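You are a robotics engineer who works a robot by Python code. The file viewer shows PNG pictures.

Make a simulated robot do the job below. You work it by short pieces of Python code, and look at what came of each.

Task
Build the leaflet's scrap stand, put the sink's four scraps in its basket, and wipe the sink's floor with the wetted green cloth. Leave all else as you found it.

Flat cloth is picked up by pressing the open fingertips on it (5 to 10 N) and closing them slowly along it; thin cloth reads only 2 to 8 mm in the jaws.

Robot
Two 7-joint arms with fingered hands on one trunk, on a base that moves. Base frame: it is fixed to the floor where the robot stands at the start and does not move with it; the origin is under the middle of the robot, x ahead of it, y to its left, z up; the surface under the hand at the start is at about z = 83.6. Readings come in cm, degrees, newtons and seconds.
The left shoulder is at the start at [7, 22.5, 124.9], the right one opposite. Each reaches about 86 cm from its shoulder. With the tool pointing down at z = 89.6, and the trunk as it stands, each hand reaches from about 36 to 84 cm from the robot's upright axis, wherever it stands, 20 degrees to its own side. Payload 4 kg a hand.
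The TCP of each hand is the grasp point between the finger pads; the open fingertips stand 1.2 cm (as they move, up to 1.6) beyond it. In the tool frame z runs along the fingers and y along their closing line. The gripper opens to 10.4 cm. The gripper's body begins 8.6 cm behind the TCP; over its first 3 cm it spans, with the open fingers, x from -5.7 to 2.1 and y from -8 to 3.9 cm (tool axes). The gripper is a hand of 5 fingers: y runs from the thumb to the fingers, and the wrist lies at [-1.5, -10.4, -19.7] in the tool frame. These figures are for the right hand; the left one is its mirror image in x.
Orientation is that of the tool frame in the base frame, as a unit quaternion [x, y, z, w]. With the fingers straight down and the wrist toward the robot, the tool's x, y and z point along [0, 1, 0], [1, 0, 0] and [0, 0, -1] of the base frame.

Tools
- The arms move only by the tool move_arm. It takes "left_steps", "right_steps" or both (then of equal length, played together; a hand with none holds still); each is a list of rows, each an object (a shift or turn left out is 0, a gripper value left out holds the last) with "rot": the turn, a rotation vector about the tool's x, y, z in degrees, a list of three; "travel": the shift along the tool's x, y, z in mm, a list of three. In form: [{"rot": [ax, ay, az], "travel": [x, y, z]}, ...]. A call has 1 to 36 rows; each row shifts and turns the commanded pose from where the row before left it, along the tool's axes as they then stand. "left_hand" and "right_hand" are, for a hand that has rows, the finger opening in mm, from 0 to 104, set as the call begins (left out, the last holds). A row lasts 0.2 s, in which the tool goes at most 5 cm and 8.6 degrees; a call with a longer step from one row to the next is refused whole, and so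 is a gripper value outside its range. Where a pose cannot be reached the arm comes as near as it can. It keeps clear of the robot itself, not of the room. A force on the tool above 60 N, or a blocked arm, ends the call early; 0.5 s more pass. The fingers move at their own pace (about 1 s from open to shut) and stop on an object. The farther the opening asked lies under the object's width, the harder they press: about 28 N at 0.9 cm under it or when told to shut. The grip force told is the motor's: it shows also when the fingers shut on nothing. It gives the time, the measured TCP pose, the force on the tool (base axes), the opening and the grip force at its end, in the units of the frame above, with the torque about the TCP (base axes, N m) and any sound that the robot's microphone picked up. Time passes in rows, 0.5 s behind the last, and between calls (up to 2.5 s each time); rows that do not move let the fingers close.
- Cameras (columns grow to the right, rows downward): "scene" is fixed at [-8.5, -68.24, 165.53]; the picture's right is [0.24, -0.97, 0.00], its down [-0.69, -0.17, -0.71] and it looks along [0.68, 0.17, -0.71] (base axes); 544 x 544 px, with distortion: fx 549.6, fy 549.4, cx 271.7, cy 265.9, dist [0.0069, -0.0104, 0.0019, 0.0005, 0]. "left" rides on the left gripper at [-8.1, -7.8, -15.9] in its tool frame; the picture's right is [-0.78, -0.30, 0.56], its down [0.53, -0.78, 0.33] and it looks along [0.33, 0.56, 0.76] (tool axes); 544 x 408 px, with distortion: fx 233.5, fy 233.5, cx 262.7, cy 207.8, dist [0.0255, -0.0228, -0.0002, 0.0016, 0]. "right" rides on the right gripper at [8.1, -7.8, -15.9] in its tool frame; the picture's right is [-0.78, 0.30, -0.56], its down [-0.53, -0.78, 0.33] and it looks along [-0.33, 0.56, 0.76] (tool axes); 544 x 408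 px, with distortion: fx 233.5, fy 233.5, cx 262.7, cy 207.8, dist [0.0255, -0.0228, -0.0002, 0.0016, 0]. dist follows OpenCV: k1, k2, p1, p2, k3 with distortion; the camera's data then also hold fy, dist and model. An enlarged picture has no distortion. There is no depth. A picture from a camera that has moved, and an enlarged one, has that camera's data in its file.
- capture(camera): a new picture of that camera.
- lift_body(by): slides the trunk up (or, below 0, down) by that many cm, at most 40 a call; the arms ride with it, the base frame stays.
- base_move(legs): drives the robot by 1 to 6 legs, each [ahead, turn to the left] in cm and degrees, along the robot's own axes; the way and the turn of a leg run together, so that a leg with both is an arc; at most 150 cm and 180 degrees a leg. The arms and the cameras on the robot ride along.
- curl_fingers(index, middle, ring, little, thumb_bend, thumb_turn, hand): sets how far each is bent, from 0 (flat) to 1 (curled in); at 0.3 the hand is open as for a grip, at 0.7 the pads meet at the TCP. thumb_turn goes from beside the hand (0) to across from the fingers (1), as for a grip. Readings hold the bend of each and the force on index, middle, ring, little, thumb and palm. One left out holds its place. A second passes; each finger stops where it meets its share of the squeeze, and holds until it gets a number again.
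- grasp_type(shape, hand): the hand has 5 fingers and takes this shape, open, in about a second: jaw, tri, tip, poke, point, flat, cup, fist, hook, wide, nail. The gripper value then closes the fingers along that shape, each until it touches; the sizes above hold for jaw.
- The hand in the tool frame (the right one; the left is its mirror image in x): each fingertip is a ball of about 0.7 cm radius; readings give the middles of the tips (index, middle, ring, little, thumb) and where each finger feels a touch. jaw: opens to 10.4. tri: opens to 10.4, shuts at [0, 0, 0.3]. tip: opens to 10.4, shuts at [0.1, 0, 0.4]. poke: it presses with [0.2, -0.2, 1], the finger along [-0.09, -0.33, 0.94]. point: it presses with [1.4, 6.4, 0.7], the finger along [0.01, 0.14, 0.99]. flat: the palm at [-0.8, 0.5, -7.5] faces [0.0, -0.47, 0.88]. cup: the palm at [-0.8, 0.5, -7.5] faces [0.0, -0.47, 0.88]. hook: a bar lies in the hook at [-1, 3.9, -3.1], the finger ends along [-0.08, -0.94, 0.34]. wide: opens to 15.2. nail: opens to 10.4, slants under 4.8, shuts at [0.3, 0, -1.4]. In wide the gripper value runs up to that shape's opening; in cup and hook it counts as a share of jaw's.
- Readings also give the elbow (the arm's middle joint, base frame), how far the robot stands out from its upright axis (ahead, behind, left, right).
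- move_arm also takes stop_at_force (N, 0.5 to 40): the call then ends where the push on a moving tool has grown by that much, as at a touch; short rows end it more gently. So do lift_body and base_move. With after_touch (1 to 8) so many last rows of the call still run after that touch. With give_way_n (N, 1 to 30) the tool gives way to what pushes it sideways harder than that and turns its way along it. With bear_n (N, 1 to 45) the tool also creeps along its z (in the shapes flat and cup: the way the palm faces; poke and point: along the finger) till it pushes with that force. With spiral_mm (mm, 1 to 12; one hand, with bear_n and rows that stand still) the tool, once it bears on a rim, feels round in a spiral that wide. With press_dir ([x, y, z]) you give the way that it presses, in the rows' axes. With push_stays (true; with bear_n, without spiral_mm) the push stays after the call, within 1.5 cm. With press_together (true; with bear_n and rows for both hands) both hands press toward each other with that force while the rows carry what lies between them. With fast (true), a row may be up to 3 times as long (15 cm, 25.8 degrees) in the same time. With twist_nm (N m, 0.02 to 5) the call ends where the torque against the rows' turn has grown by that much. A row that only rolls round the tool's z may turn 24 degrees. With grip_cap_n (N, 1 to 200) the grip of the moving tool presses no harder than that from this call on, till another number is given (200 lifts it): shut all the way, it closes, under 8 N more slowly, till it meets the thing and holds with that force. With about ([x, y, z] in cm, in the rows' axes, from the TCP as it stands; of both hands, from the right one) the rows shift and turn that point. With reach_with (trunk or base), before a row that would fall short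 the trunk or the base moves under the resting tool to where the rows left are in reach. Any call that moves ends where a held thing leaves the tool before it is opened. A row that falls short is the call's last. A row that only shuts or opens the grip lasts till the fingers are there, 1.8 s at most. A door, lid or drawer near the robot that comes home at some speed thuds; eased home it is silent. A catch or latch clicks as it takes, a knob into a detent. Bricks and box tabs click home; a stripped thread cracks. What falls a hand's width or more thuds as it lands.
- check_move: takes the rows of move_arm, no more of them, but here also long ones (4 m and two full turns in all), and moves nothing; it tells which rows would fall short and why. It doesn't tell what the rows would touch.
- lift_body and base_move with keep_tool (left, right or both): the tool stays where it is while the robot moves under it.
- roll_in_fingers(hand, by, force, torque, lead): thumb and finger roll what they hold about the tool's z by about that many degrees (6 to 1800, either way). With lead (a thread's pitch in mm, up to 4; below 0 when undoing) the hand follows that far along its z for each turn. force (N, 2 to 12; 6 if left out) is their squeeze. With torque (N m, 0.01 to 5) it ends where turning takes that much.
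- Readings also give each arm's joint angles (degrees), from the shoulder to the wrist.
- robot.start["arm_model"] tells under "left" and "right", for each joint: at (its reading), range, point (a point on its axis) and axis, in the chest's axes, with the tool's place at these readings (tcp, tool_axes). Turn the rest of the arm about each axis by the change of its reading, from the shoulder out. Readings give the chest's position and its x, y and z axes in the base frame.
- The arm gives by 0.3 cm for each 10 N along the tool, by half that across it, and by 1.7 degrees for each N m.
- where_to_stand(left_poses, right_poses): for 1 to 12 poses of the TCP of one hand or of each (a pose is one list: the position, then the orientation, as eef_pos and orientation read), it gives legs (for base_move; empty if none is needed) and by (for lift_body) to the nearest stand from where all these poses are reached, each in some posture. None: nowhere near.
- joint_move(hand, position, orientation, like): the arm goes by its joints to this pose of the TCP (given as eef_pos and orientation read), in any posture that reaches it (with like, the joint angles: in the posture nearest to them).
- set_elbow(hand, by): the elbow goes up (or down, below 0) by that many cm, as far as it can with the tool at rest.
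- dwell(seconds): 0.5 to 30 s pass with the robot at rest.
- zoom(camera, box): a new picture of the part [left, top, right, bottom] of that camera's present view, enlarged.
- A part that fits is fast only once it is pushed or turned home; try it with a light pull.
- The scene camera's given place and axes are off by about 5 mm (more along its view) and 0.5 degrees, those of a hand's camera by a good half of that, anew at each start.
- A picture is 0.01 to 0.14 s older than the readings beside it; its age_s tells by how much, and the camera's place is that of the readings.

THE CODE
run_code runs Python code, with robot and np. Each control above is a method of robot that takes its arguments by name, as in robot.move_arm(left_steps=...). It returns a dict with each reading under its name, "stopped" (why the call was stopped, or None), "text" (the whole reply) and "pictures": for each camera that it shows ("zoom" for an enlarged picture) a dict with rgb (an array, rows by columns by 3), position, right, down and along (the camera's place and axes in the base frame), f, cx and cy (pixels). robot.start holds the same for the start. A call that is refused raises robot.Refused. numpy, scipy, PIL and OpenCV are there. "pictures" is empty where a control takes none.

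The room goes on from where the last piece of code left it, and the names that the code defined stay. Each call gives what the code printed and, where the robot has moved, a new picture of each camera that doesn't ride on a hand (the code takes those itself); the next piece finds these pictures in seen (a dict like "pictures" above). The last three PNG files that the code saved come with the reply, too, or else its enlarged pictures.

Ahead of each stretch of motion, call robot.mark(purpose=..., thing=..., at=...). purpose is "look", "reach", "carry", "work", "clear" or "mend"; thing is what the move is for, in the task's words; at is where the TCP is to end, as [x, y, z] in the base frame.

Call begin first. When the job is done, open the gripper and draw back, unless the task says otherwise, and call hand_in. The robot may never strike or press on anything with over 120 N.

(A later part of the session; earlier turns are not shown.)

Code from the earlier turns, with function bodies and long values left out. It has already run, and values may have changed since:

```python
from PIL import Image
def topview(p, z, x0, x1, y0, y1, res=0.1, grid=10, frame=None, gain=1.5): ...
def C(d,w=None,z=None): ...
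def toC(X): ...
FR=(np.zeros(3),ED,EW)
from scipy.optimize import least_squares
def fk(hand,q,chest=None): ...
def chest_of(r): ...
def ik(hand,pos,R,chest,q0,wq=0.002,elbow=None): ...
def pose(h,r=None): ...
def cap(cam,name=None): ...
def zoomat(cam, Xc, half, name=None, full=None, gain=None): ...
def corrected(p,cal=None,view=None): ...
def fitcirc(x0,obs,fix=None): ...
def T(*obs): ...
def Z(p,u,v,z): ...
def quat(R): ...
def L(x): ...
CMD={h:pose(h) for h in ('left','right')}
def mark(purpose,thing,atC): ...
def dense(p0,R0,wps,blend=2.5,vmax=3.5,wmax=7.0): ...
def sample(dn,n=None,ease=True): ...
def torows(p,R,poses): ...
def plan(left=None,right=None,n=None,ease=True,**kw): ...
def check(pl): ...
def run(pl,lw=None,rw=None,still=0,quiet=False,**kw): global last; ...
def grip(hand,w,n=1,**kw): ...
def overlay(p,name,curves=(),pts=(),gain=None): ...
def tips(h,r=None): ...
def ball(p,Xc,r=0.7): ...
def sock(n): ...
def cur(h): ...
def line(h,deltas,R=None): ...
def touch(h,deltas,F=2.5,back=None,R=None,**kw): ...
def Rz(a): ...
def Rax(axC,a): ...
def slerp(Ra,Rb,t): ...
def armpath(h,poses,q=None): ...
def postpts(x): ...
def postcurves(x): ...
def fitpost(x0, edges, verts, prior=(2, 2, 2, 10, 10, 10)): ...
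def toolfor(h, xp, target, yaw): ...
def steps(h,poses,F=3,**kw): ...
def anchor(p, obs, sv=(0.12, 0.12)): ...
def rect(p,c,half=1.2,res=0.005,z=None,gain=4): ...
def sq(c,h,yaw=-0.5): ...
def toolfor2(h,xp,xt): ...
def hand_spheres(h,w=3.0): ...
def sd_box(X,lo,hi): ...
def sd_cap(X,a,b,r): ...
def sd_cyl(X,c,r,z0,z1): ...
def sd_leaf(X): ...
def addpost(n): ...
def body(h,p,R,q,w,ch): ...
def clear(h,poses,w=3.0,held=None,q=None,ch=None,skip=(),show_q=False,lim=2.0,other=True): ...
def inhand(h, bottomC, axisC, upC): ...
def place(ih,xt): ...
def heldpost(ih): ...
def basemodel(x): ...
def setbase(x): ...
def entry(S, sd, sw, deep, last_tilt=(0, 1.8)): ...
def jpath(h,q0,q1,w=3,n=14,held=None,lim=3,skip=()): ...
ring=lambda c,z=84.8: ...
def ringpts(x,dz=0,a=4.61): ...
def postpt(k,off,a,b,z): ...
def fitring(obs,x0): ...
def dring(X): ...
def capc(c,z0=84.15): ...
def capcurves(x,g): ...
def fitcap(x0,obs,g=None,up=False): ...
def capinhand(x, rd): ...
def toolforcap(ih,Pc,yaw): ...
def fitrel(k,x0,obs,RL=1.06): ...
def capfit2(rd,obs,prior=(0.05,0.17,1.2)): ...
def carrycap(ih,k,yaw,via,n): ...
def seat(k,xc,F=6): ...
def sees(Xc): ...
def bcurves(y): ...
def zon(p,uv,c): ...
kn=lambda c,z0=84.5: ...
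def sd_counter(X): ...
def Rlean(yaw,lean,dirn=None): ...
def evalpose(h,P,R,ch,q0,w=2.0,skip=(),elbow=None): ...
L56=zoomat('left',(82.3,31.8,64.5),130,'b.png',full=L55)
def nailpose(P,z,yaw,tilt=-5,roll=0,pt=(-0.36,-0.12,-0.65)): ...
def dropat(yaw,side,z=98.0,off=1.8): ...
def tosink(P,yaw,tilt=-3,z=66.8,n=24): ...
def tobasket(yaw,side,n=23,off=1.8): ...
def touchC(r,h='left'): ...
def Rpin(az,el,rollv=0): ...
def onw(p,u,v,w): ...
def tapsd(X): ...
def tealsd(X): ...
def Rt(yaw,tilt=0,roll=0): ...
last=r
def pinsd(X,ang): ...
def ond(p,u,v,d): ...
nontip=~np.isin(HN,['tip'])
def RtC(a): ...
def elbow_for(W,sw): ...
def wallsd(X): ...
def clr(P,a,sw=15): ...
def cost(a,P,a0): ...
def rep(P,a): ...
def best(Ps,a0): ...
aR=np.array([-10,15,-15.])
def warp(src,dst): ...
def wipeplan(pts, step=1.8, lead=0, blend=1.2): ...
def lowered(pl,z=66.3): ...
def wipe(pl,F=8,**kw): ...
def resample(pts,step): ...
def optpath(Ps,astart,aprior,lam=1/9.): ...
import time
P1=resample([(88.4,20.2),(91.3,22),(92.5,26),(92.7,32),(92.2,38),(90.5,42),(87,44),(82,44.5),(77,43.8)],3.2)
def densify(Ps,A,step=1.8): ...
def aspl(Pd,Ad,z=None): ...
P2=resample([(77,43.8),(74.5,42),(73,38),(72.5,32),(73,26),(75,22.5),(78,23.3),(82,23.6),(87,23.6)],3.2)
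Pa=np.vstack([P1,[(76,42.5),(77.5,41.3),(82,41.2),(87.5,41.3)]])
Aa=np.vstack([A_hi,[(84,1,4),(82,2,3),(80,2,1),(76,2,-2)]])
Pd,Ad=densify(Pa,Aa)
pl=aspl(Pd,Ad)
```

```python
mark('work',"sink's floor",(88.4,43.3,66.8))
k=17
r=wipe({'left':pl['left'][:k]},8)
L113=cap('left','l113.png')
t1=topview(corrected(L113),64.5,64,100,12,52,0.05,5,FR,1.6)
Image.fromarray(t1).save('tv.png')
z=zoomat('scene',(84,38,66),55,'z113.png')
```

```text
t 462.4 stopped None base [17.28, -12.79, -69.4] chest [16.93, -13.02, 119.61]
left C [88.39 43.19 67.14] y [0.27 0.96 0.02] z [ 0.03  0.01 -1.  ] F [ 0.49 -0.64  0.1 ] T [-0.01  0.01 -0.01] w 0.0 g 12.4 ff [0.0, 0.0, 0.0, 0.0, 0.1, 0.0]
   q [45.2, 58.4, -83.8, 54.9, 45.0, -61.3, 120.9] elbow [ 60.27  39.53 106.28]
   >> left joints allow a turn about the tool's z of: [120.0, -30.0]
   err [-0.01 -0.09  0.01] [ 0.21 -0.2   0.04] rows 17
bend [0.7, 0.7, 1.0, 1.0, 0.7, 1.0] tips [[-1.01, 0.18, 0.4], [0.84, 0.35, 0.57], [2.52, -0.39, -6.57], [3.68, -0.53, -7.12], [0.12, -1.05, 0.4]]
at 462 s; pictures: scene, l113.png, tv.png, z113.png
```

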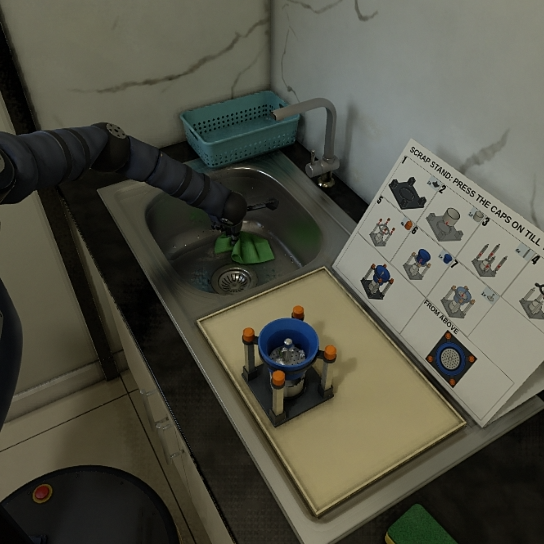

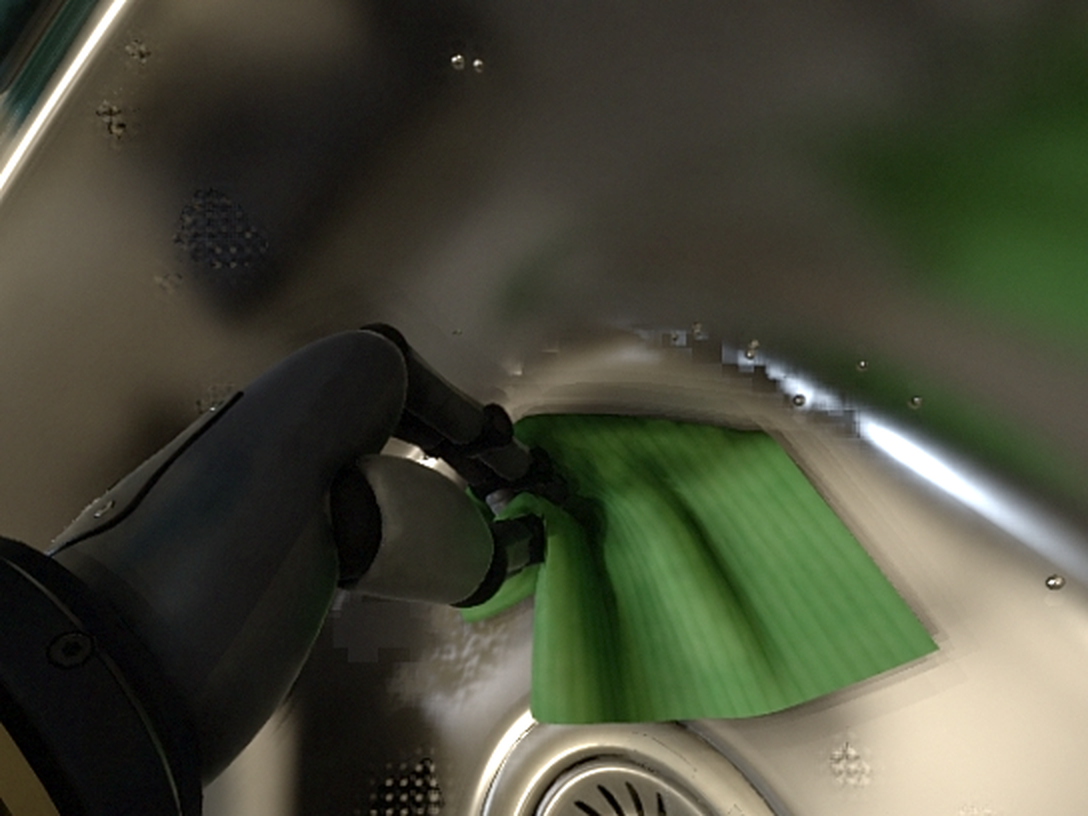

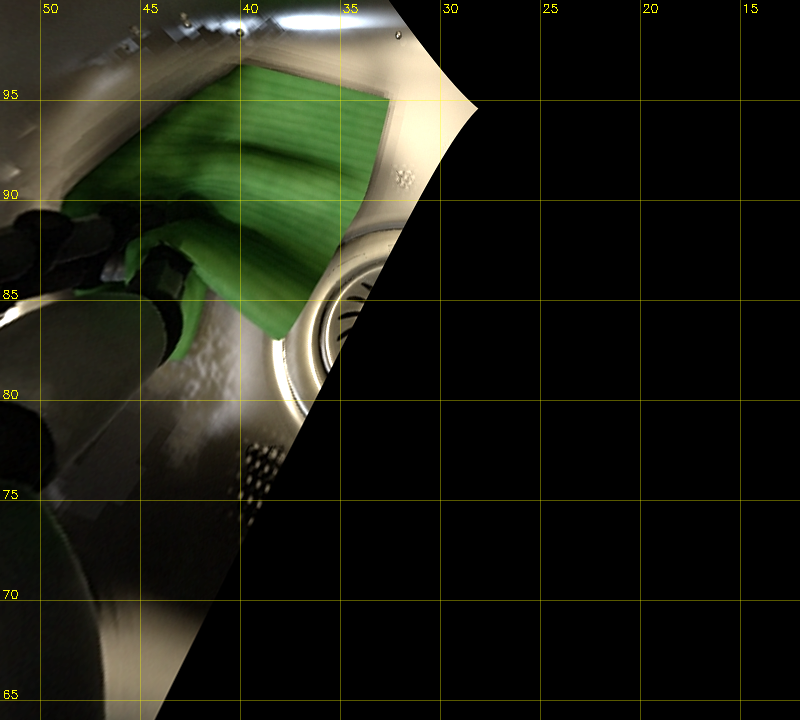

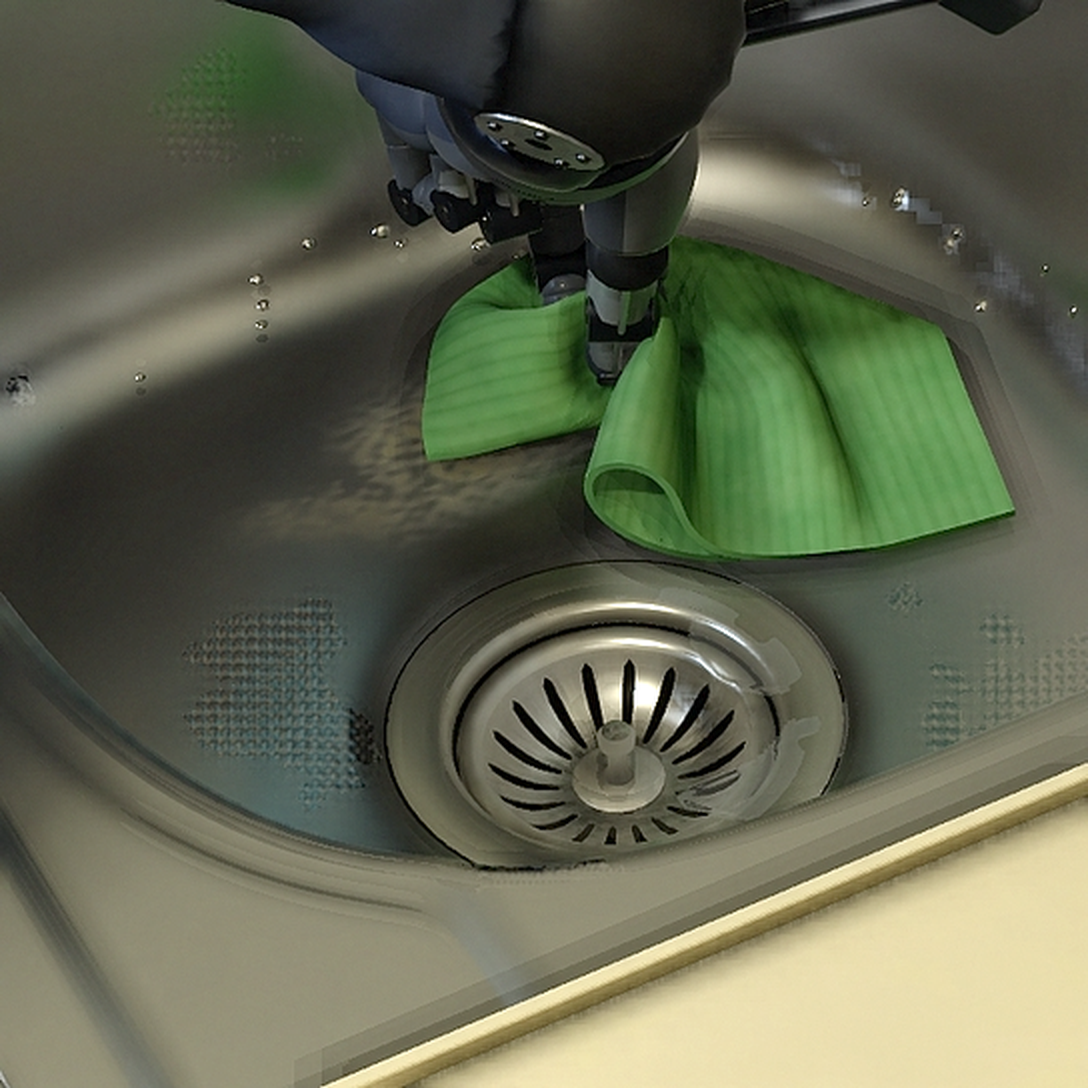

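```python
print(r['text']); print([k for k in r.keys()])
print(toC(CMD['left'][0]))
```

```text
time_s: 462.4
left_eef_pos: [93.04, -31.96, 67.14]
left_orientation: [0.504, 0.864, 0.003, 0.015]
left_ft_force: [-0.1, -0.8, 0.1]
left_ft_torque: [0.0, 0.02, -0.01]
left_width: 0.0
left_gripper_force: 12.4
left_shape: tri
left_bend: [0.7, 0.7, 1.0, 1.0, 0.7, 1.0]
left_finger forces: [0.0, 0.0, 0.0, 0.0, 0.1, 0.0]
left_fingertips: [[-1.01, 0.18, 0.4], [0.84, 0.35, 0.57], [2.52, -0.39, -6.57], [3.68, -0.53, -7.12], [0.12, -1.05, 0.4]]
left_joint angles: [45.2, 58.4, -83.8, 54.9, 45.0, -61.3, 120.9]
left_elbow: [70.57, -14.66, 106.28]
right_eef_pos: [-8.99, -65.61, 98.94]
right_orientation: [0.911, 0.413, 0.002, -0.001]
right_ft_force: [0.9, -0.3, 0.1]
right_ft_torque: [-0.02, 0.0, 0.04]
right_width: 2.99
right_gripper_force: 0.1
right_shape: tri
right_bend: [0.58, 0.58, 0.95, 0.96, 0.58, 1.0]
right_finger forces: [0.0, 0.1, 0.1, 0.1, 0.0, 0.0]
right_fingertips: [[0.84, 2.14, 0.45], [-0.85, 2.17, 0.46], [-2.54, -0.71, -5.43], [-3.65, -0.76, -6.22], [0.05, -2.28, 0.34]]
right_joint angles: [-13.7, 58.5, 36.5, 118.2, 81.2, -85.3, -16.6]
right_elbow: [-29.4, -35.34, 103.61]
left joints allow a turn about the tool's z of: [120.0, -30.0]
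trunk travel left (down, up): [-69.3, 24.7]
robot x, y, heading: [17.28, -12.79, -69.4]
stands out: [49.4, 27.0, 68.6, 58.2]
chest position: [16.93, -13.02, 119.61]
chest axes: [[0.3511, -0.9364, -0.0001], [0.9364, 0.3511, 0.0001], [-0.0001, -0.0001, 1.0]]
['stopped', 'text', 'time_s', 'left_eef_pos', 'left_orientation', 'left_ft_force', 'left_ft_torque', 'left_width', 'left_gripper_force', 'left_shape', 'left_bend', 'left_finger forces', 'left_fingertips', 'left_joint angles', 'left_elbow', 'right_eef_pos', 'right_orientation', 'right_ft_force', 'right_ft_torque', 'right_width', 'right_gripper_force', 'right_shape', 'right_bend', 'right_finger forces', 'right_fingertips', 'right_joint angles', 'right_elbow', "left joints allow a turn about the tool's z of", 'trunk travel left (down, up)', 'robot x, y, heading', 'stands out', 'chest position', 'chest axes', 'pictures']
[88.39 43.19 67.14]
at 462 s; pictures: none, as the robot has not moved
```

```python
ac=Ad[k-1]; print(ac)
for P in [(87,44),(83,44.3),(80,44.1),(77.5,43.6),(76.5,42.5),(77.5,41.3),(87,41.3)]: print(rep(P,ac))
Rc=Rt(*ac)
Pb=np.array([toC(CMD['left'][0])[:2],(86,44.0),(82.5,44.3),(78,43.6),(76.8,42.5),(78,41.4),(82,41.3),(87.5,41.5)])
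Pd,Ad2=densify(Pb,np.tile(ac,(len(Pb),1)),1.7)
pl={'left':[CMD['left']]*2+[(C((P[0],P[1],toC(CMD['left'][0])[2])),CMD['left'][1]) for P in Pd]}
print(len(pl['left']))
q=clear('left',lowered(pl,66.5),w=0.5,lim=3.2,show_q=4)
```

```text
[74.45 -0.9  -1.18]
P(87, 44) a[74, -1, -1] hand 2.4(ring) tip 4.7 fore 6.8 D 58.6 low 1.6 W[82. 34. 85.]
P(83, 44.3) a[74, -1, -1] hand 2.1(ring) tip 4.7 fore 4.8 D 55.6 low 1.6 W[78. 34. 85.]
P(80, 44.1) a[74, -1, -1] hand 2.3(ring) tip 4.7 fore 3.2 D 53.4 low 1.6 W[75. 34. 85.]
P(77.5, 43.6) a[74, -1, -1] hand 2.3(little) tip 4.7 fore 1.5 D 51.5 low 1.6 W[73. 34. 85.]
P(76.5, 42.5) a[74, -1, -1] hand 2.1(wrist) tip 4.7 fore 0.9 D 50.5 low 1.6 W[72. 33. 85.]
P(77.5, 41.3) a[74, -1, -1] hand 3.1(wrist) tip 4.7 fore 1.6 D 50.9 low 1.6 W[73. 31. 85.]
P(87, 41.3) a[74, -1, -1] hand 4.4(thumb) tip 4.7 fore 7.1 D 58.0 low 1.6 W[82. 31. 85.]
16
0 [88.4 43.2 66.5] [ 45.  57. -84.  53.  45. -60. 121.] 0.0 0.0 elb [ 61.  39. 106.]
4 [83.5 44.3 66.5] [ 41.  65. -85.  67.  42. -62. 129.] 0.0 0.0 elb [ 58.  43. 108.]
8 [77.  42.9 66.5] [ 36.  71. -87.  84.  37. -65. 142.] 0.0 0.0 elb [ 56.  45. 110.]
12 [82.5 41.3 66.5] [ 41.  65. -85.  72.  40. -66. 133.] 0.0 0.0 elb [ 58.  42. 108.]
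15 [87.5 41.5 66.5] [ 45.  58. -84.  58.  44. -63. 124.] 0.0 0.0 elb [ 60.  39. 106.]
clearances<3.2: {('counter', 'tip'): (0.8, 0), ('counter', 'fing'): (2.0, 5), ('counter', 'thumb'): (2.5, 15), ('counter', 'ring'): (2.2, 5), ('counter', 'little'): (2.2, 4), ('counter', 'palm'): (2.9, 5), ('counter', 'wrist'): (2.7, 8), ('counter', 'forearm'): (2.4, 8)}
at 462 s; pictures: none, as the robot has not moved
```

```python
ac2=best([(86,44),(83,44.2),(80,44),(78,43.4),(77.3,42.4),(78,41.4),(87,41.4)],[80,2,3])
Rc=Rt(*ac2); z0=toC(CMD['left'][0])[2]
Pb=np.array([(87.4,43.6),(86,44.0),(82.5,44.2),(78.3,43.5),(77.2,42.5),(78.3,41.4),(82,41.3),(87.5,41.5)])
Pd,_=densify(Pb,np.tile(ac2,(len(Pb),1)),1.6)
pl={'left':[(C((87.9,43.4,z0)),slerp(CMD['left'][1],Rc,0.5)),(C((87.4,43.6,z0)),Rc),(C((87.4,43.6,z0)),Rc)]+[(C((P[0],P[1],z0)),Rc) for P in Pd]}
print(len(pl['left']))
q=clear('left',lowered(pl,66.3),w=0.5,lim=3.2,show_q=4)
```

```text
P(86, 44) a[80, -1, 2] hand 2.7(ring) tip 4.7 fore 7.5 D 59.3 low 1.6 W[83. 33. 85.]
P(83, 44.2) a[80, -1, 2] hand 2.5(ring) tip 4.7 fore 6.1 D 57.0 low 1.6 W[80. 34. 85.]
P(80, 44) a[80, -1, 2] hand 2.7(ring) tip 4.7 fore 4.4 D 54.7 low 1.6 W[77. 33. 85.]
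P(78, 43.4) a[80, -1, 2] hand 3.2(little) tip 4.7 fore 3.4 D 53.1 low 1.6 W[75. 33. 85.]
P(77.3, 42.4) a[80, -1, 2] hand 3.8(little) tip 4.7 fore 3.1 D 52.4 low 1.6 W[75. 32. 85.]
P(78, 41.4) a[80, -1, 2] hand 4.4(thumb) tip 4.7 fore 3.5 D 52.7 low 1.6 W[75. 31. 85.]
P(87, 41.4) a[80, -1, 2] hand 2.6(cam) tip 4.7 fore 8.2 D 59.6 low 1.6 W[84. 31. 85.]
17
0 [87.9 43.4 66.3] [ 45.  56. -83.  51.  47. -63. 120.] 0.0 0.0 elb [ 61.  38. 106.]
4 [84.4 44.1 66.3] [ 43.  60. -84.  58.  48. -67. 125.] 0.0 0.0 elb [ 60.  40. 106.]
8 [78.3 43.5 66.3] [ 39.  68. -85.  76.  44. -69. 136.] 0.0 0.0 elb [ 57.  44. 108.]
12 [81.4 41.3 66.3] [ 42.  63. -85.  70.  45. -71. 133.] 0.0 0.0 elb [ 59.  42. 107.]
16 [87.5 41.5 66.3] [ 46.  54. -83.  50.  48. -68. 121.] 0.0 0.0 elb [ 61.  37. 105.]
clearances<3.2: {('counter', 'tip'): (0.6, 16), ('counter', 'fing'): (2.2, 16), ('counter', 'thumb'): (2.2, 1), ('counter', 'ring'): (2.6, 5), ('counter', 'cam'): (2.1, 16), ('counter', 'little'): (2.8, 5)}
at 462 s; pictures: none, as the robot has not moved
```

```python
pl['left'][-1]=(C((86.8,41.4,z0)),Rc); pl['left'][-2]=(C((85.6,41.35,z0)),Rc)
mark('work',"sink's floor",(86.8,41.4,66.5))
r=wipe(pl,8)
L114=cap('left','l114.png')
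z=zoomat('scene',(82,40,66),50,'z114.png')
```

```text
t 466.2 stopped None base [17.27, -12.79, -69.4] chest [16.78, -12.93, 119.51]
left C [86.61 41.48 66.32] y [0.16 0.99 0.03] z [-0.04  0.03 -1.  ] F [-3.89 -1.77  9.4 ] T [-0.06  0.08 -0.03] w 0.0 g 28.0 ff [0.0, 0.0, 0.0, 0.1, 0.0, 0.1]
   q [43.7, 54.4, -79.3, 52.1, 46.2, -69.5, 121.1] elbow [ 60.61  37.65 104.75]
   >> left joints allow a turn about the tool's z of: [130.0, -30.0]
   err [-0.19  0.08 -0.82] [0.15 0.34 0.6 ] rows 17
bend [0.7, 0.71, 1.0, 1.0, 0.7, 1.0] tips [[-1.01, 0.18, 0.4], [0.9, 0.23, 0.48], [2.52, -0.39, -6.57], [3.68, -0.53, -7.12], [0.12, -1.05, 0.4]]
at 466 s; pictures: scene, l114.png, z114.png
```

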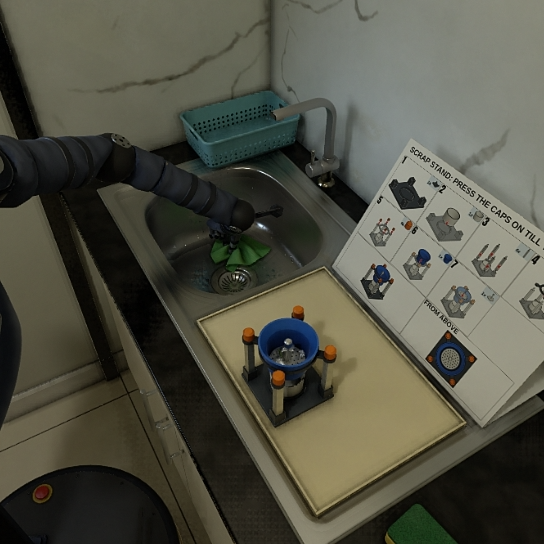

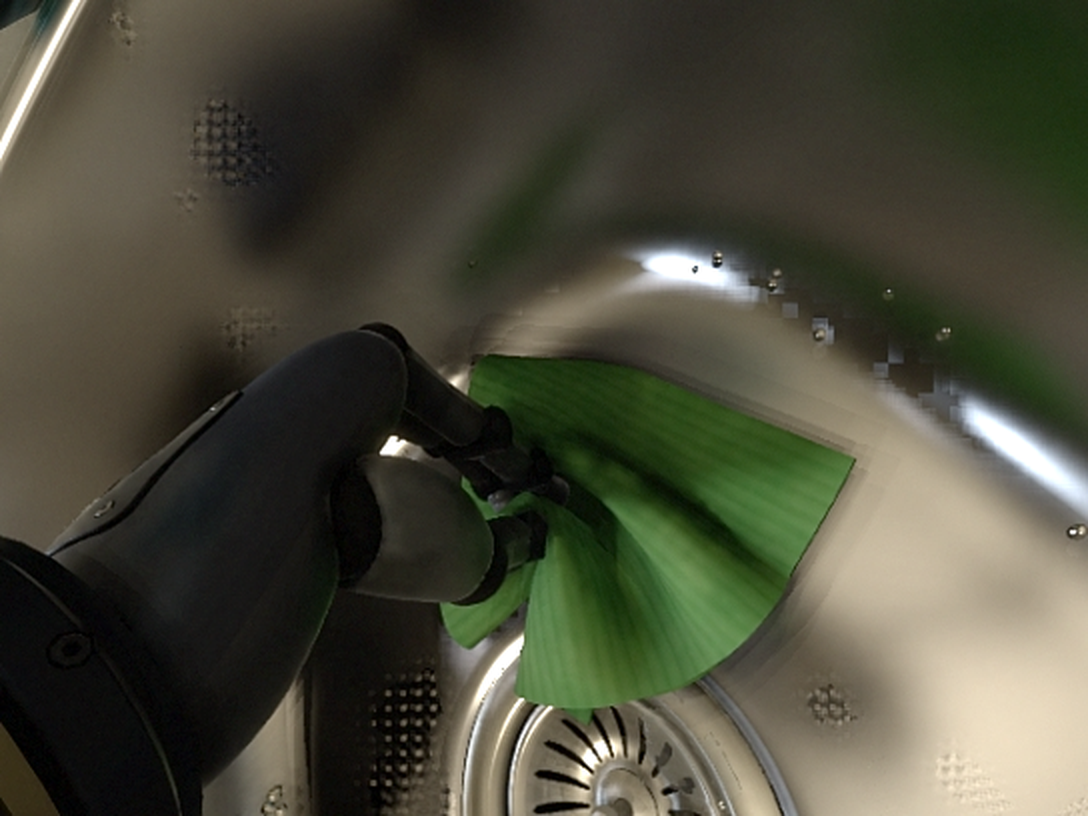

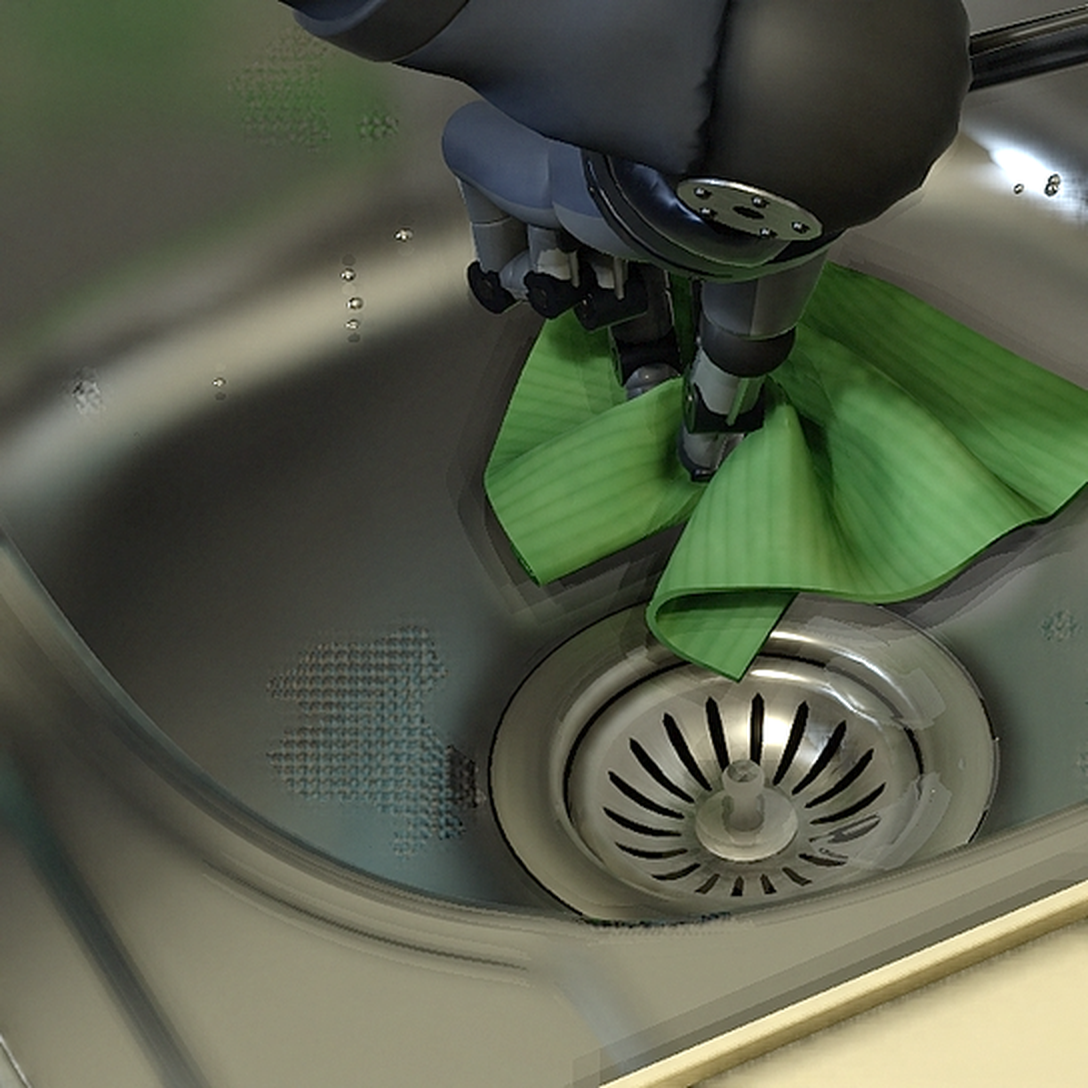

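```python
z0=toC(CMD['left'][0])[2]
Pc=np.array([toC(CMD['left'][0])[:2],(87,42.6),(85.5,43.3),(82,43.2),(78.3,42.6),(75.8,40.5),(74.3,37),(73.8,32),(74.2,27.5),(75.5,24),(78,22.8),(82,23.2),(87,23.4)])
A0=np.array([ac2,ac2,ac2,ac2,(80,2,5),(76,7,8),(72,11,10),(68,15,9),(62,18,5),(55,20,0),(48,19,-3),(40,17,-6),(30,13,-8)],float)
for P,a in zip(Pc,A0): print('  ',rep(tuple(P.round(1).tolist()),a))
Pd,Ad=densify(Pc,A0,1.75); pl=aspl(Pd,Ad); print(len(Pd))
q=clear('left',lowered(pl,66.3),w=0.5,lim=3.4,show_q=3)
# sensitivity: elbow 3 cm lower
ch=chest_of(last); qq=np.array(last['left_joint angles'])
for i,(P,a) in enumerate(zip(Pd,Ad)):
    qq,_,_=ik('left',C((P[0],P[1],66.3)),Rt(*a),ch,qq,wq=0.01); ez=toC(fk('left',qq,ch)[2])[3][2]
    if i%3==0: print(i,P.round(1),evalpose('left',(P[0],P[1],66.3),Rt(*a),ch,qq,w=0.5)[2:],evalpose('left',(P[0],P[1],66.3),Rt(*a),ch,qq,w=0.5,elbow=ez-4)[2:])
```

```text
P(86.6, 41.5) a[80, -1, 2] hand 3.0(cam) tip 4.7 fore 8.0 D 59.3 low 1.6 W[84. 31. 85.]
   P(87.0, 42.6) a[80, -1, 2] hand 2.6(cam) tip 4.7 fore 8.1 D 59.8 low 1.6 W[84. 32. 85.]
   P(85.5, 43.3) a[80, -1, 2] hand 3.4(ring) tip 4.7 fore 7.3 D 58.8 low 1.6 W[83. 33. 85.]
   P(82.0, 43.2) a[80, -1, 2] hand 3.5(ring) tip 4.7 fore 5.7 D 56.1 low 1.6 W[79. 33. 85.]
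   P(78.3, 42.6) a[80, 2, 5] hand 3.9(ring) tip 4.7 fore 4.5 D 53.8 low 1.4 W[77. 33. 86.]
   P(75.8, 40.5) a[76, 7, 8] hand 4.1(little) tip 4.7 fore 4.1 D 52.0 low 1.2 W[75. 32. 87.]
   P(74.3, 37.0) a[72, 11, 10] hand 4.3(flange) tip 4.7 fore 3.9 D 50.6 low 1.0 W[74. 30. 87.]
   P(73.8, 32.0) a[68, 15, 9] hand 3.8(flange) tip 4.7 fore 3.9 D 49.2 low 0.9 W[74. 27. 88.]
   P(74.2, 27.5) a[62, 18, 5] hand 3.4(flange) tip 4.7 fore 3.7 D 48.1 low 0.8 W[73. 24. 88.]
   P(75.5, 24.0) a[55, 20, 0] hand 2.9(cam) tip 4.7 fore 3.8 D 47.8 low 0.8 W[73. 22. 88.]
   P(78.0, 22.8) a[48, 19, -3] hand 1.6(cam) tip 4.7 fore 4.4 D 48.8 low 0.8 W[74. 22. 88.]
   P(82.0, 23.2) a[40, 17, -6] hand 1.9(cam) tip 4.7 fore 6.0 D 51.1 low 0.8 W[76. 23. 88.]
   P(87.0, 23.4) a[30, 13, -8] hand 1.8(cam) tip 4.7 fore 7.5 D 54.1 low 1.0 W[80. 24. 87.]
25
0 [86.8 42.9 66.3] [ 43.  55. -79.  51.  46. -67. 120.] 0.0 0.0 elb [ 60.  38. 105.]
3 [81.6 43.2 66.3] [ 39.  63. -80.  67.  45. -70. 129.] 0.0 0.0 elb [ 58.  42. 107.]
6 [76.8 41.7 66.3] [ 36.  69. -81.  77.  50. -69. 128.] 0.0 0.0 elb [ 57.  44. 109.]
9 [74.4 37.3 66.3] [ 36.  69. -81.  84.  53. -69. 124.] 0.0 0.0 elb [ 57.  44. 109.]
12 [73.8 32.2 66.3] [ 37.  68. -80.  88.  52. -69. 124.] 0.0 0.0 elb [ 57.  44. 108.]
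15 [74.3 27.2 66.3] [ 37.  66. -80.  91.  49. -67. 124.] 0.0 0.0 elb [ 58.  43. 108.]
18 [76.9 23.1 66.3] [ 39.  63. -80.  90.  45. -60. 120.] 0.0 0.0 elb [ 58.  42. 107.]
21 [81.9 23.2 66.3] [ 41.  61. -80.  82.  44. -52. 108.] 0.0 0.0 elb [ 59.  41. 107.]
24 [87.  23.4 66.3] [ 44.  58. -81.  73.  44. -43.  95.] 0.0 0.0 elb [ 60.  39. 106.]
clearances<3.4: {('counter', 'tip'): (0.2, 12), ('counter', 'fing'): (1.3, 20), ('counter', 'thumb'): (2.2, 0), ('counter', 'cam'): (1.7, 19)}
0 [86.8 42.9] ((2.8, 'counter', np.str_('cam')), array([ 60.,  38., 105.])) ((2.8, 'counter', np.str_('cam')), array([ 58.,  38., 102.]))
3 [81.6 43.2] ((6.2, 'counter', np.str_('forearm')), array([ 58.,  42., 107.])) ((5.1, 'counter', np.str_('forearm')), array([ 56.,  42., 104.]))
6 [76.8 41.7] ((5.1, 'counter', np.str_('forearm')), array([ 57.,  44., 109.])) ((4.5, 'counter', np.str_('forearm')), array([ 54.,  45., 106.]))
9 [74.4 37.3] ((4.4, 'counter', np.str_('flange')), array([ 57.,  44., 109.])) ((4.0, 'counter', np.str_('forearm')), array([ 54.,  45., 106.]))
12 [73.8 32.2] ((3.8, 'counter', np.str_('flange')), array([ 57.,  44., 108.])) ((3.8, 'counter', np.str_('flange')), array([ 55.,  44., 105.]))
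15 [74.3 27.2] ((3.4, 'counter', np.str_('flange')), array([ 58.,  43., 108.])) ((3.4, 'counter', np.str_('flange')), array([ 55.,  43., 105.]))
18 [76.9 23.1] ((2.0, 'counter', np.str_('cam')), array([ 58.,  42., 107.])) ((2.0, 'counter', np.str_('cam')), array([ 56.,  42., 104.]))
21 [81.9 23.2] ((2.0, 'counter', np.str_('cam')), array([ 59.,  41., 107.])) ((2.0, 'counter', np.str_('cam')), array([ 56.,  41., 103.]))
24 [87.  23.4] ((1.9, 'counter', np.str_('cam')), array([ 60.,  39., 106.])) ((1.9, 'counter', np.str_('cam')), array([ 58.,  40., 103.]))
at 466 s; pictures: none, as the robot has not moved
```

```python
Pc[9:]=[(75.7,24.6),(78,23.6),(82,23.8),(87,23.9)]
A0[8:]=[(63,18,4),(58,19,-2),(53,18,-7),(46,15,-11),(38,12,-13)]
for P,a in list(zip(Pc,A0))[7:]: print('  ',rep(tuple(P.round(1).tolist()),a))
Pd,Ad=densify(Pc,A0,1.7); pl=aspl(Pd,Ad); print(len(Pd))
q=clear('left',lowered(pl,66.3),w=0.5,lim=3.4)
check(pl)
```

```text
P(73.8, 32.0) a[68, 15, 9] hand 3.8(flange) tip 4.7 fore 3.9 D 49.2 low 0.9 W[74. 27. 88.]
   P(74.2, 27.5) a[63, 18, 4] hand 3.2(flange) tip 4.7 fore 3.6 D 47.9 low 0.8 W[72. 24. 88.]
   P(75.7, 24.6) a[58, 19, -2] hand 3.2(wrist) tip 4.7 fore 3.4 D 47.5 low 0.8 W[72. 23. 88.]
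   P(78.0, 23.6) a[53, 18, -7] hand 3.4(cam) tip 4.7 fore 3.4 D 48.0 low 0.8 W[72. 23. 88.]
   P(82.0, 23.8) a[46, 15, -11] hand 3.5(cam) tip 4.7 fore 4.3 D 50.1 low 0.8 W[75. 24. 87.]
   P(87.0, 23.9) a[38, 12, -13] hand 3.4(cam) tip 4.7 fore 6.3 D 53.4 low 0.9 W[78. 25. 86.]
25
clearances<3.4: {('counter', 'tip'): (0.2, 12), ('counter', 'fing'): (1.3, 20), ('counter', 'thumb'): (2.2, 0), ('counter', 'cam'): (2.8, 0), ('counter', 'flange'): (3.2, 16), ('counter', 'wrist'): (3.4, 17), ('counter', 'ring'): (3.4, 23)}
every row is in reach
left fingertips at the last pose, as now bent (base frame): [[78.4, -45.7, 65.7], [78.6, -43.9, 65.2], [79.8, -40.9, 71.7], [80.0, -39.6, 71.9], [77.3, -44.5, 65.7]]
at 466 s; pictures: scene
```

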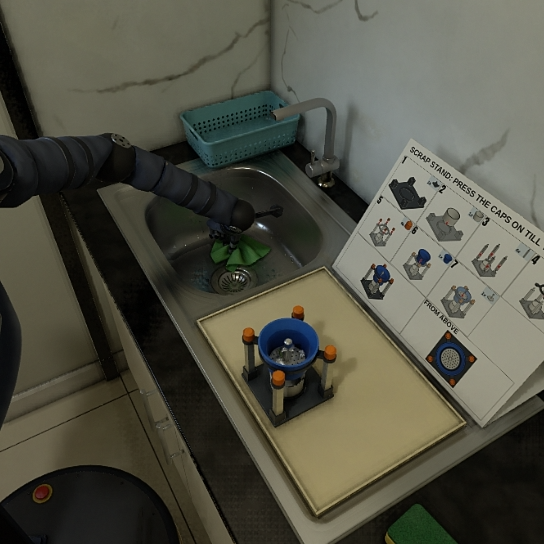

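```python
mark('work',"sink's floor",(87,23.9,66.6))
r=wipe(pl,8)
L115=cap('left','l115.png')
z=zoomat('scene',(82,40,66),50,'z115.png')
```

```text
t 471.6 stopped None base [17.27, -12.79, -69.4] chest [16.91, -12.91, 119.67]
left C [86.89 23.59 66.34] y [ 0.79  0.58 -0.21] z [-0.03 -0.31 -0.95] F [-3.11 -0.    8.6 ] T [-0.01  0.12  0.02] w 0.0 g 28.3 ff [0.1, 0.0, 0.1, 0.0, 0.0, 0.1]
   q [37.2, 59.1, -73.7, 75.5, 36.8, -43.8, 107.5] elbow [ 58.76  40.26 105.52]
   >> left joints allow a turn about the tool's z of: [100.0, -80.0]
   err [-0.11 -0.31  0.02] [-0.27 -0.07 -0.37] rows 25
bend [0.7, 0.72, 1.0, 1.0, 0.69, 1.0] tips [[-1.01, 0.18, 0.4], [0.96, -0.19, 0.4], [2.52, -0.39, -6.57], [3.68, -0.53, -7.12], [-0.17, -1.07, 0.38]]
at 472 s; pictures: scene, l115.png, z115.png
```

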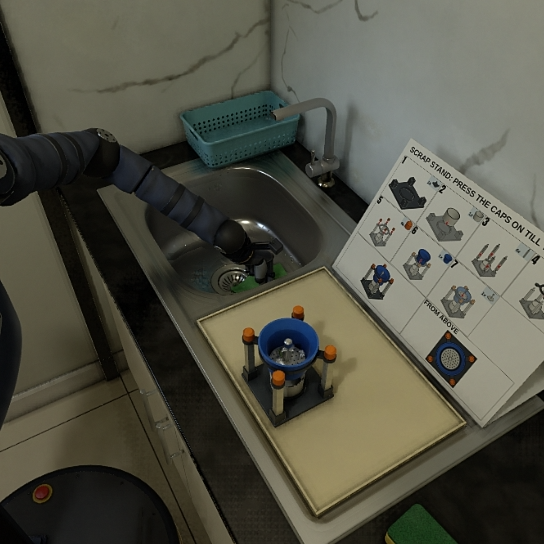

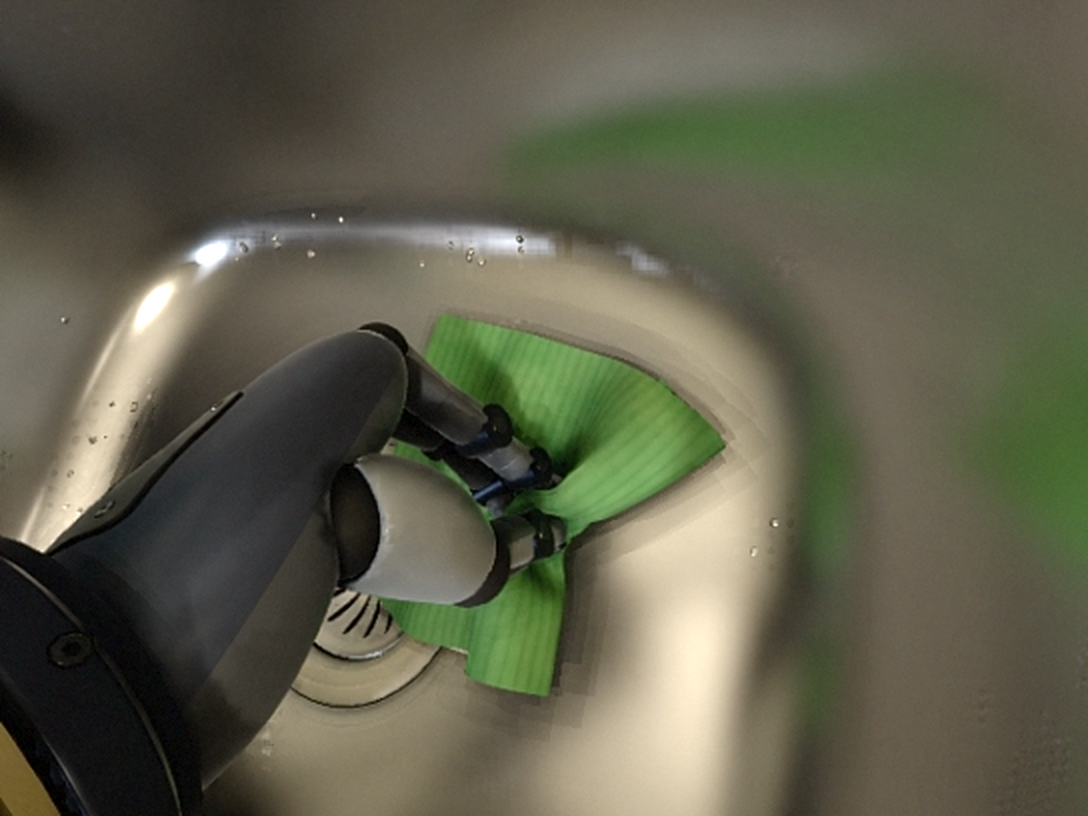

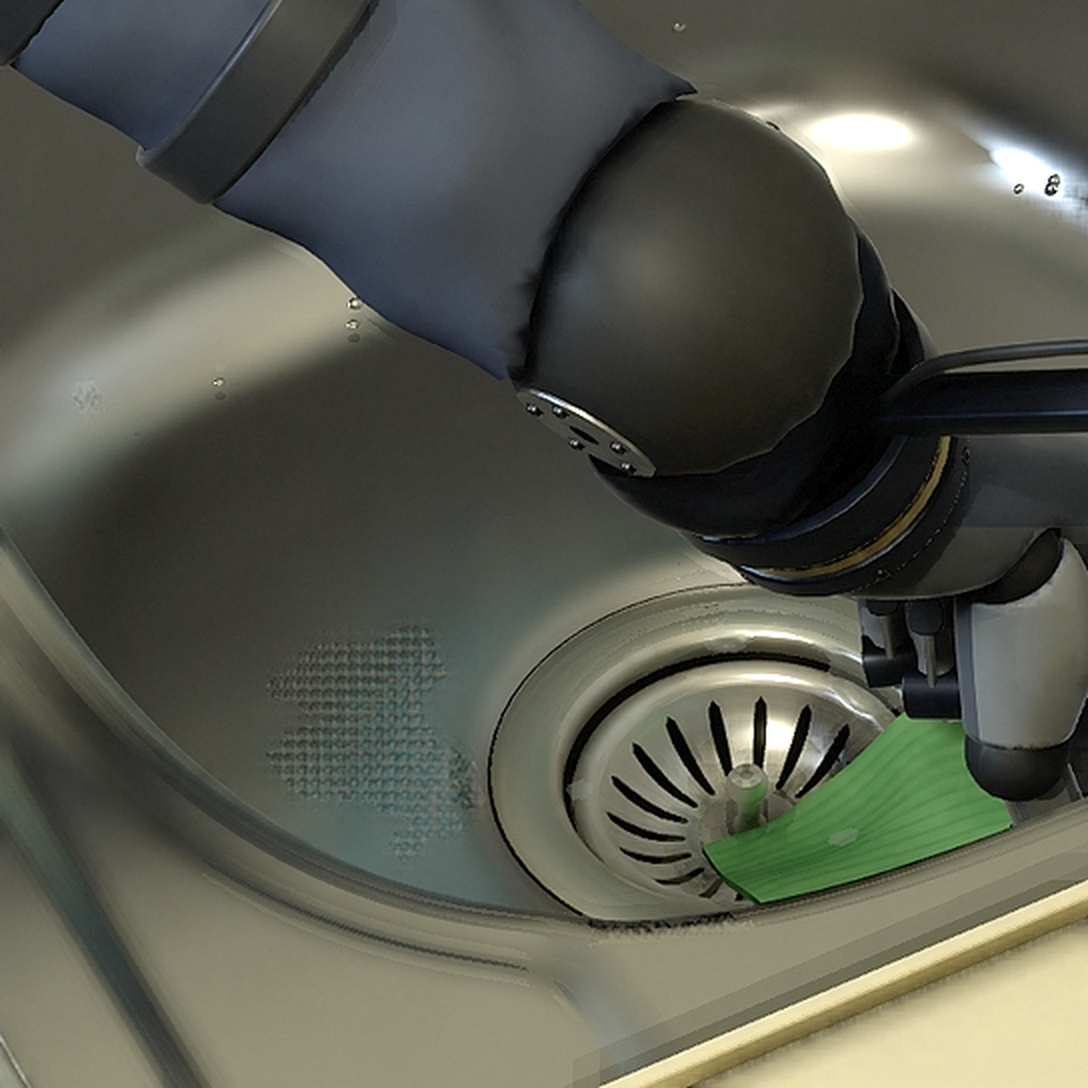

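```python
zz=zoomat('left',toC(pose('left')[0]),45,'zl115.png',gain=1.5)
t1=topview(corrected(L115),64.5,64,100,12,52,0.04,5,FR,1.6)
Image.fromarray(t1).save('tv.png')
```

```text
at 472 s; pictures: zl115.png, tv.png
```

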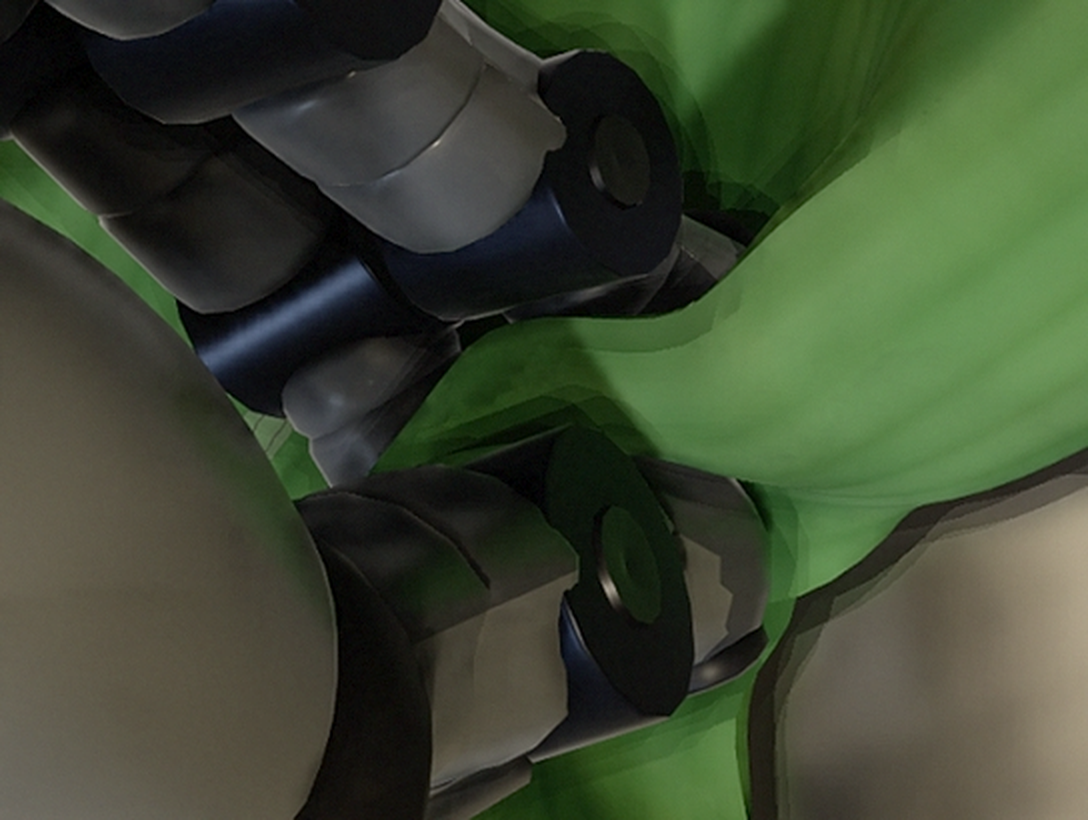

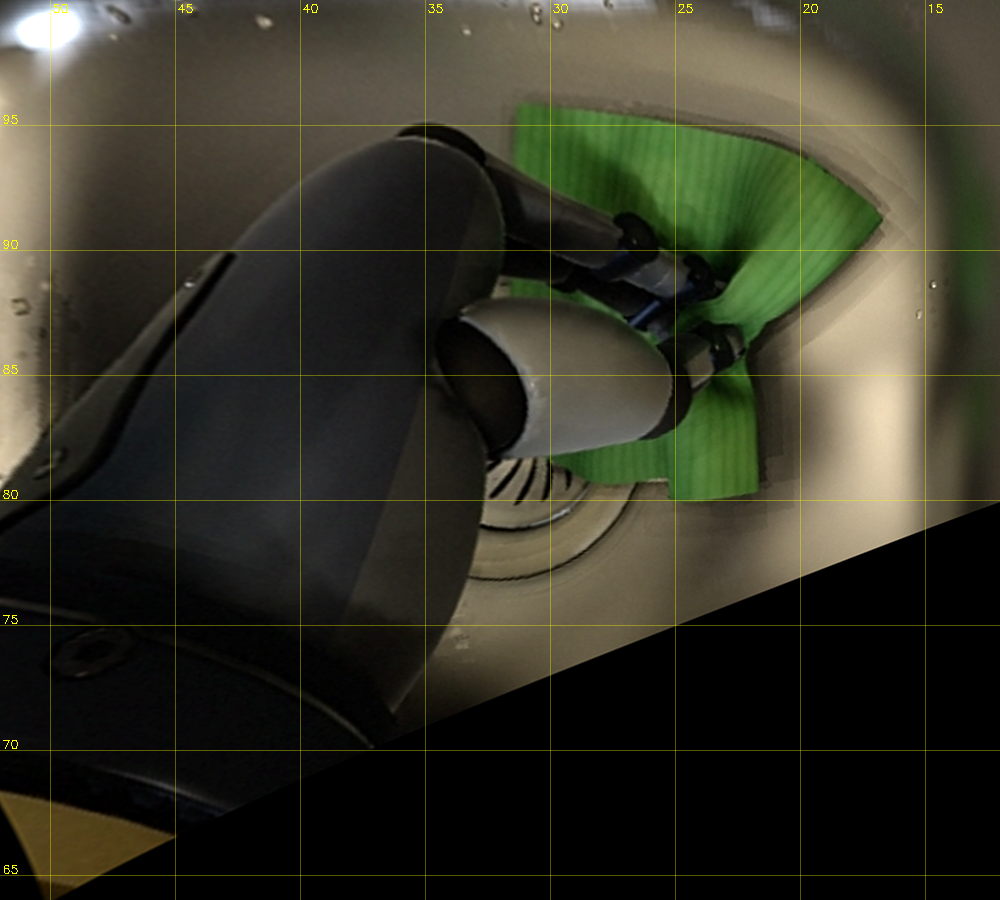

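```python
def campose(P,R):
    Mx=np.array([[-0.78,-0.30,0.56],[0.53,-0.78,0.33],[0.33,0.56,0.76]])
    return dict(position=C(P)+R@np.array([-8.1,-7.8,-15.9]),right=R@Mx[0],down=R@Mx[1],along=R@Mx[2],f=233.5,cx=262.7,cy=207.8)
def pp(cp,X):
    v=C(X)-cp['position']; zc=v@cp['along']; return (round(2*(cp['cx']+cp['f']*(v@cp['right'])/zc)),round(2*(cp['cy']+cp['f']*(v@cp['down'])/zc)))
for P,a in [((88,33,88),(20,5,0)),((90,35,90),(20,8,0)),((89,38,94),(20,10,0)),((90,36,90),(5,10,0)),((88,42,100),(20,10,0)),((88,42,100),(5,15,0))]:
    cp=campose(P,Rt(*a)); print(P,a,'R',pp(cp,(88,22,64.7)),pp(cp,(77,22,64.7)),'L',pp(cp,(88,43,64.7)),pp(cp,(77,43,64.7)),'cloth end',pp(cp,(P[0],P[1],P[2]-15)))
```

```text
(88, 33, 88) (20, 5, 0) R (840, 517) (893, 698) L (570, 544) (583, 681) cloth end (648, 526)
(90, 35, 90) (20, 8, 0) R (868, 528) (922, 703) L (596, 552) (613, 686) cloth end (643, 515)
(89, 38, 94) (20, 10, 0) R (896, 499) (946, 655) L (634, 528) (654, 651) cloth end (639, 508)
(90, 36, 90) (5, 10, 0) R (861, 464) (963, 618) L (612, 561) (665, 695) cloth end (639, 508)
(88, 42, 100) (20, 10, 0) R (938, 484) (986, 623) L (686, 513) (708, 626) cloth end (639, 508)
(88, 42, 100) (5, 15, 0) R (883, 399) (962, 512) L (671, 490) (722, 592) cloth end (629, 491)
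at 472 s; pictures: none, as the robot has not moved
```

```python
mark('carry','green cloth',(88,33,86))
p0,R0=CMD['left']; c0=toC(p0); R1=Rt(22,6,-2)
pre=[(C(c0+np.array(d)),R0) for d in [(0,0.1,0.5),(0,0.3,1.3),(0,0.6,2.4),(0,1.0,3.8)]]
sv=CMD['left']; CMD['left']=pre[-1]
rest=plan(left=[((87.3,27.5,77),slerp(R0,R1,0.4)),((88,33,86),R1)],vmax=2.4,ease=False)['left']; CMD['left']=sv
pl={'left':pre+rest}; print(len(pl['left']))
q=clear('left',pl['left'],w=0.5,lim=3.0,show_q=4)
r=run(pl)
L116=cap('left','l116.png')
z=zoomat('scene',(84,36,70),60,'z116.png')
t1=topview(corrected(L116),64.5,64,100,12,52,0.05,5,FR,1.6); t0=topview(corrected(L56),64.5,64,100,12,52,0.05,5,FR,1.6)
Image.fromarray(np.hstack([t0,t1])).save('tv.png')
```

```text
12
0 [86.9 23.7 66.8] [ 37.  60. -74.  77.  37. -44. 107.] 0.0 0.0 elb [ 59.  41. 106.]
4 [87.  25.5 72.2] [ 40.  67. -73.  85.  41. -48. 103.] 0.0 0.0 elb [ 58.  43. 109.]
8 [87.6 29.5 80.2] [ 46.  77. -71.  93.  48. -54.  87.] 0.0 0.0 elb [ 56.  46. 114.]
11 [88. 33. 86.] [ 50.  83. -69.  95.  53. -57.  73.] 0.0 0.0 elb [ 55.  48. 117.]
clearances<3: {('counter', 'tip'): (0.8, 0), ('counter', 'fing'): (2.0, 0)}
t 474.6 stopped None base [17.27, -12.79, -69.4] chest [17.03, -13.02, 119.63]
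left C [88.   33.16 85.74] y [ 0.92  0.37 -0.1 ] z [-0.09 -0.07 -0.99] F [ 0.85 -0.71 -0.4 ] T [0.01 0.01 0.02] w 0.0 g 28.6 ff [0.0, 0.0, 0.0, 0.1, 0.0, 0.0]
   q [47.7, 83.0, -66.8, 95.4, 52.7, -57.2, 72.9] elbow [ 54.59  47.98 116.25]
   >> left joints allow a turn about the tool's z of: [40.0, -130.0]
   err [-0.    0.16 -0.26] [ 0.18  0.08 -0.04] rows 12
at 475 s; pictures: scene, l116.png, z116.png, tv.png
```

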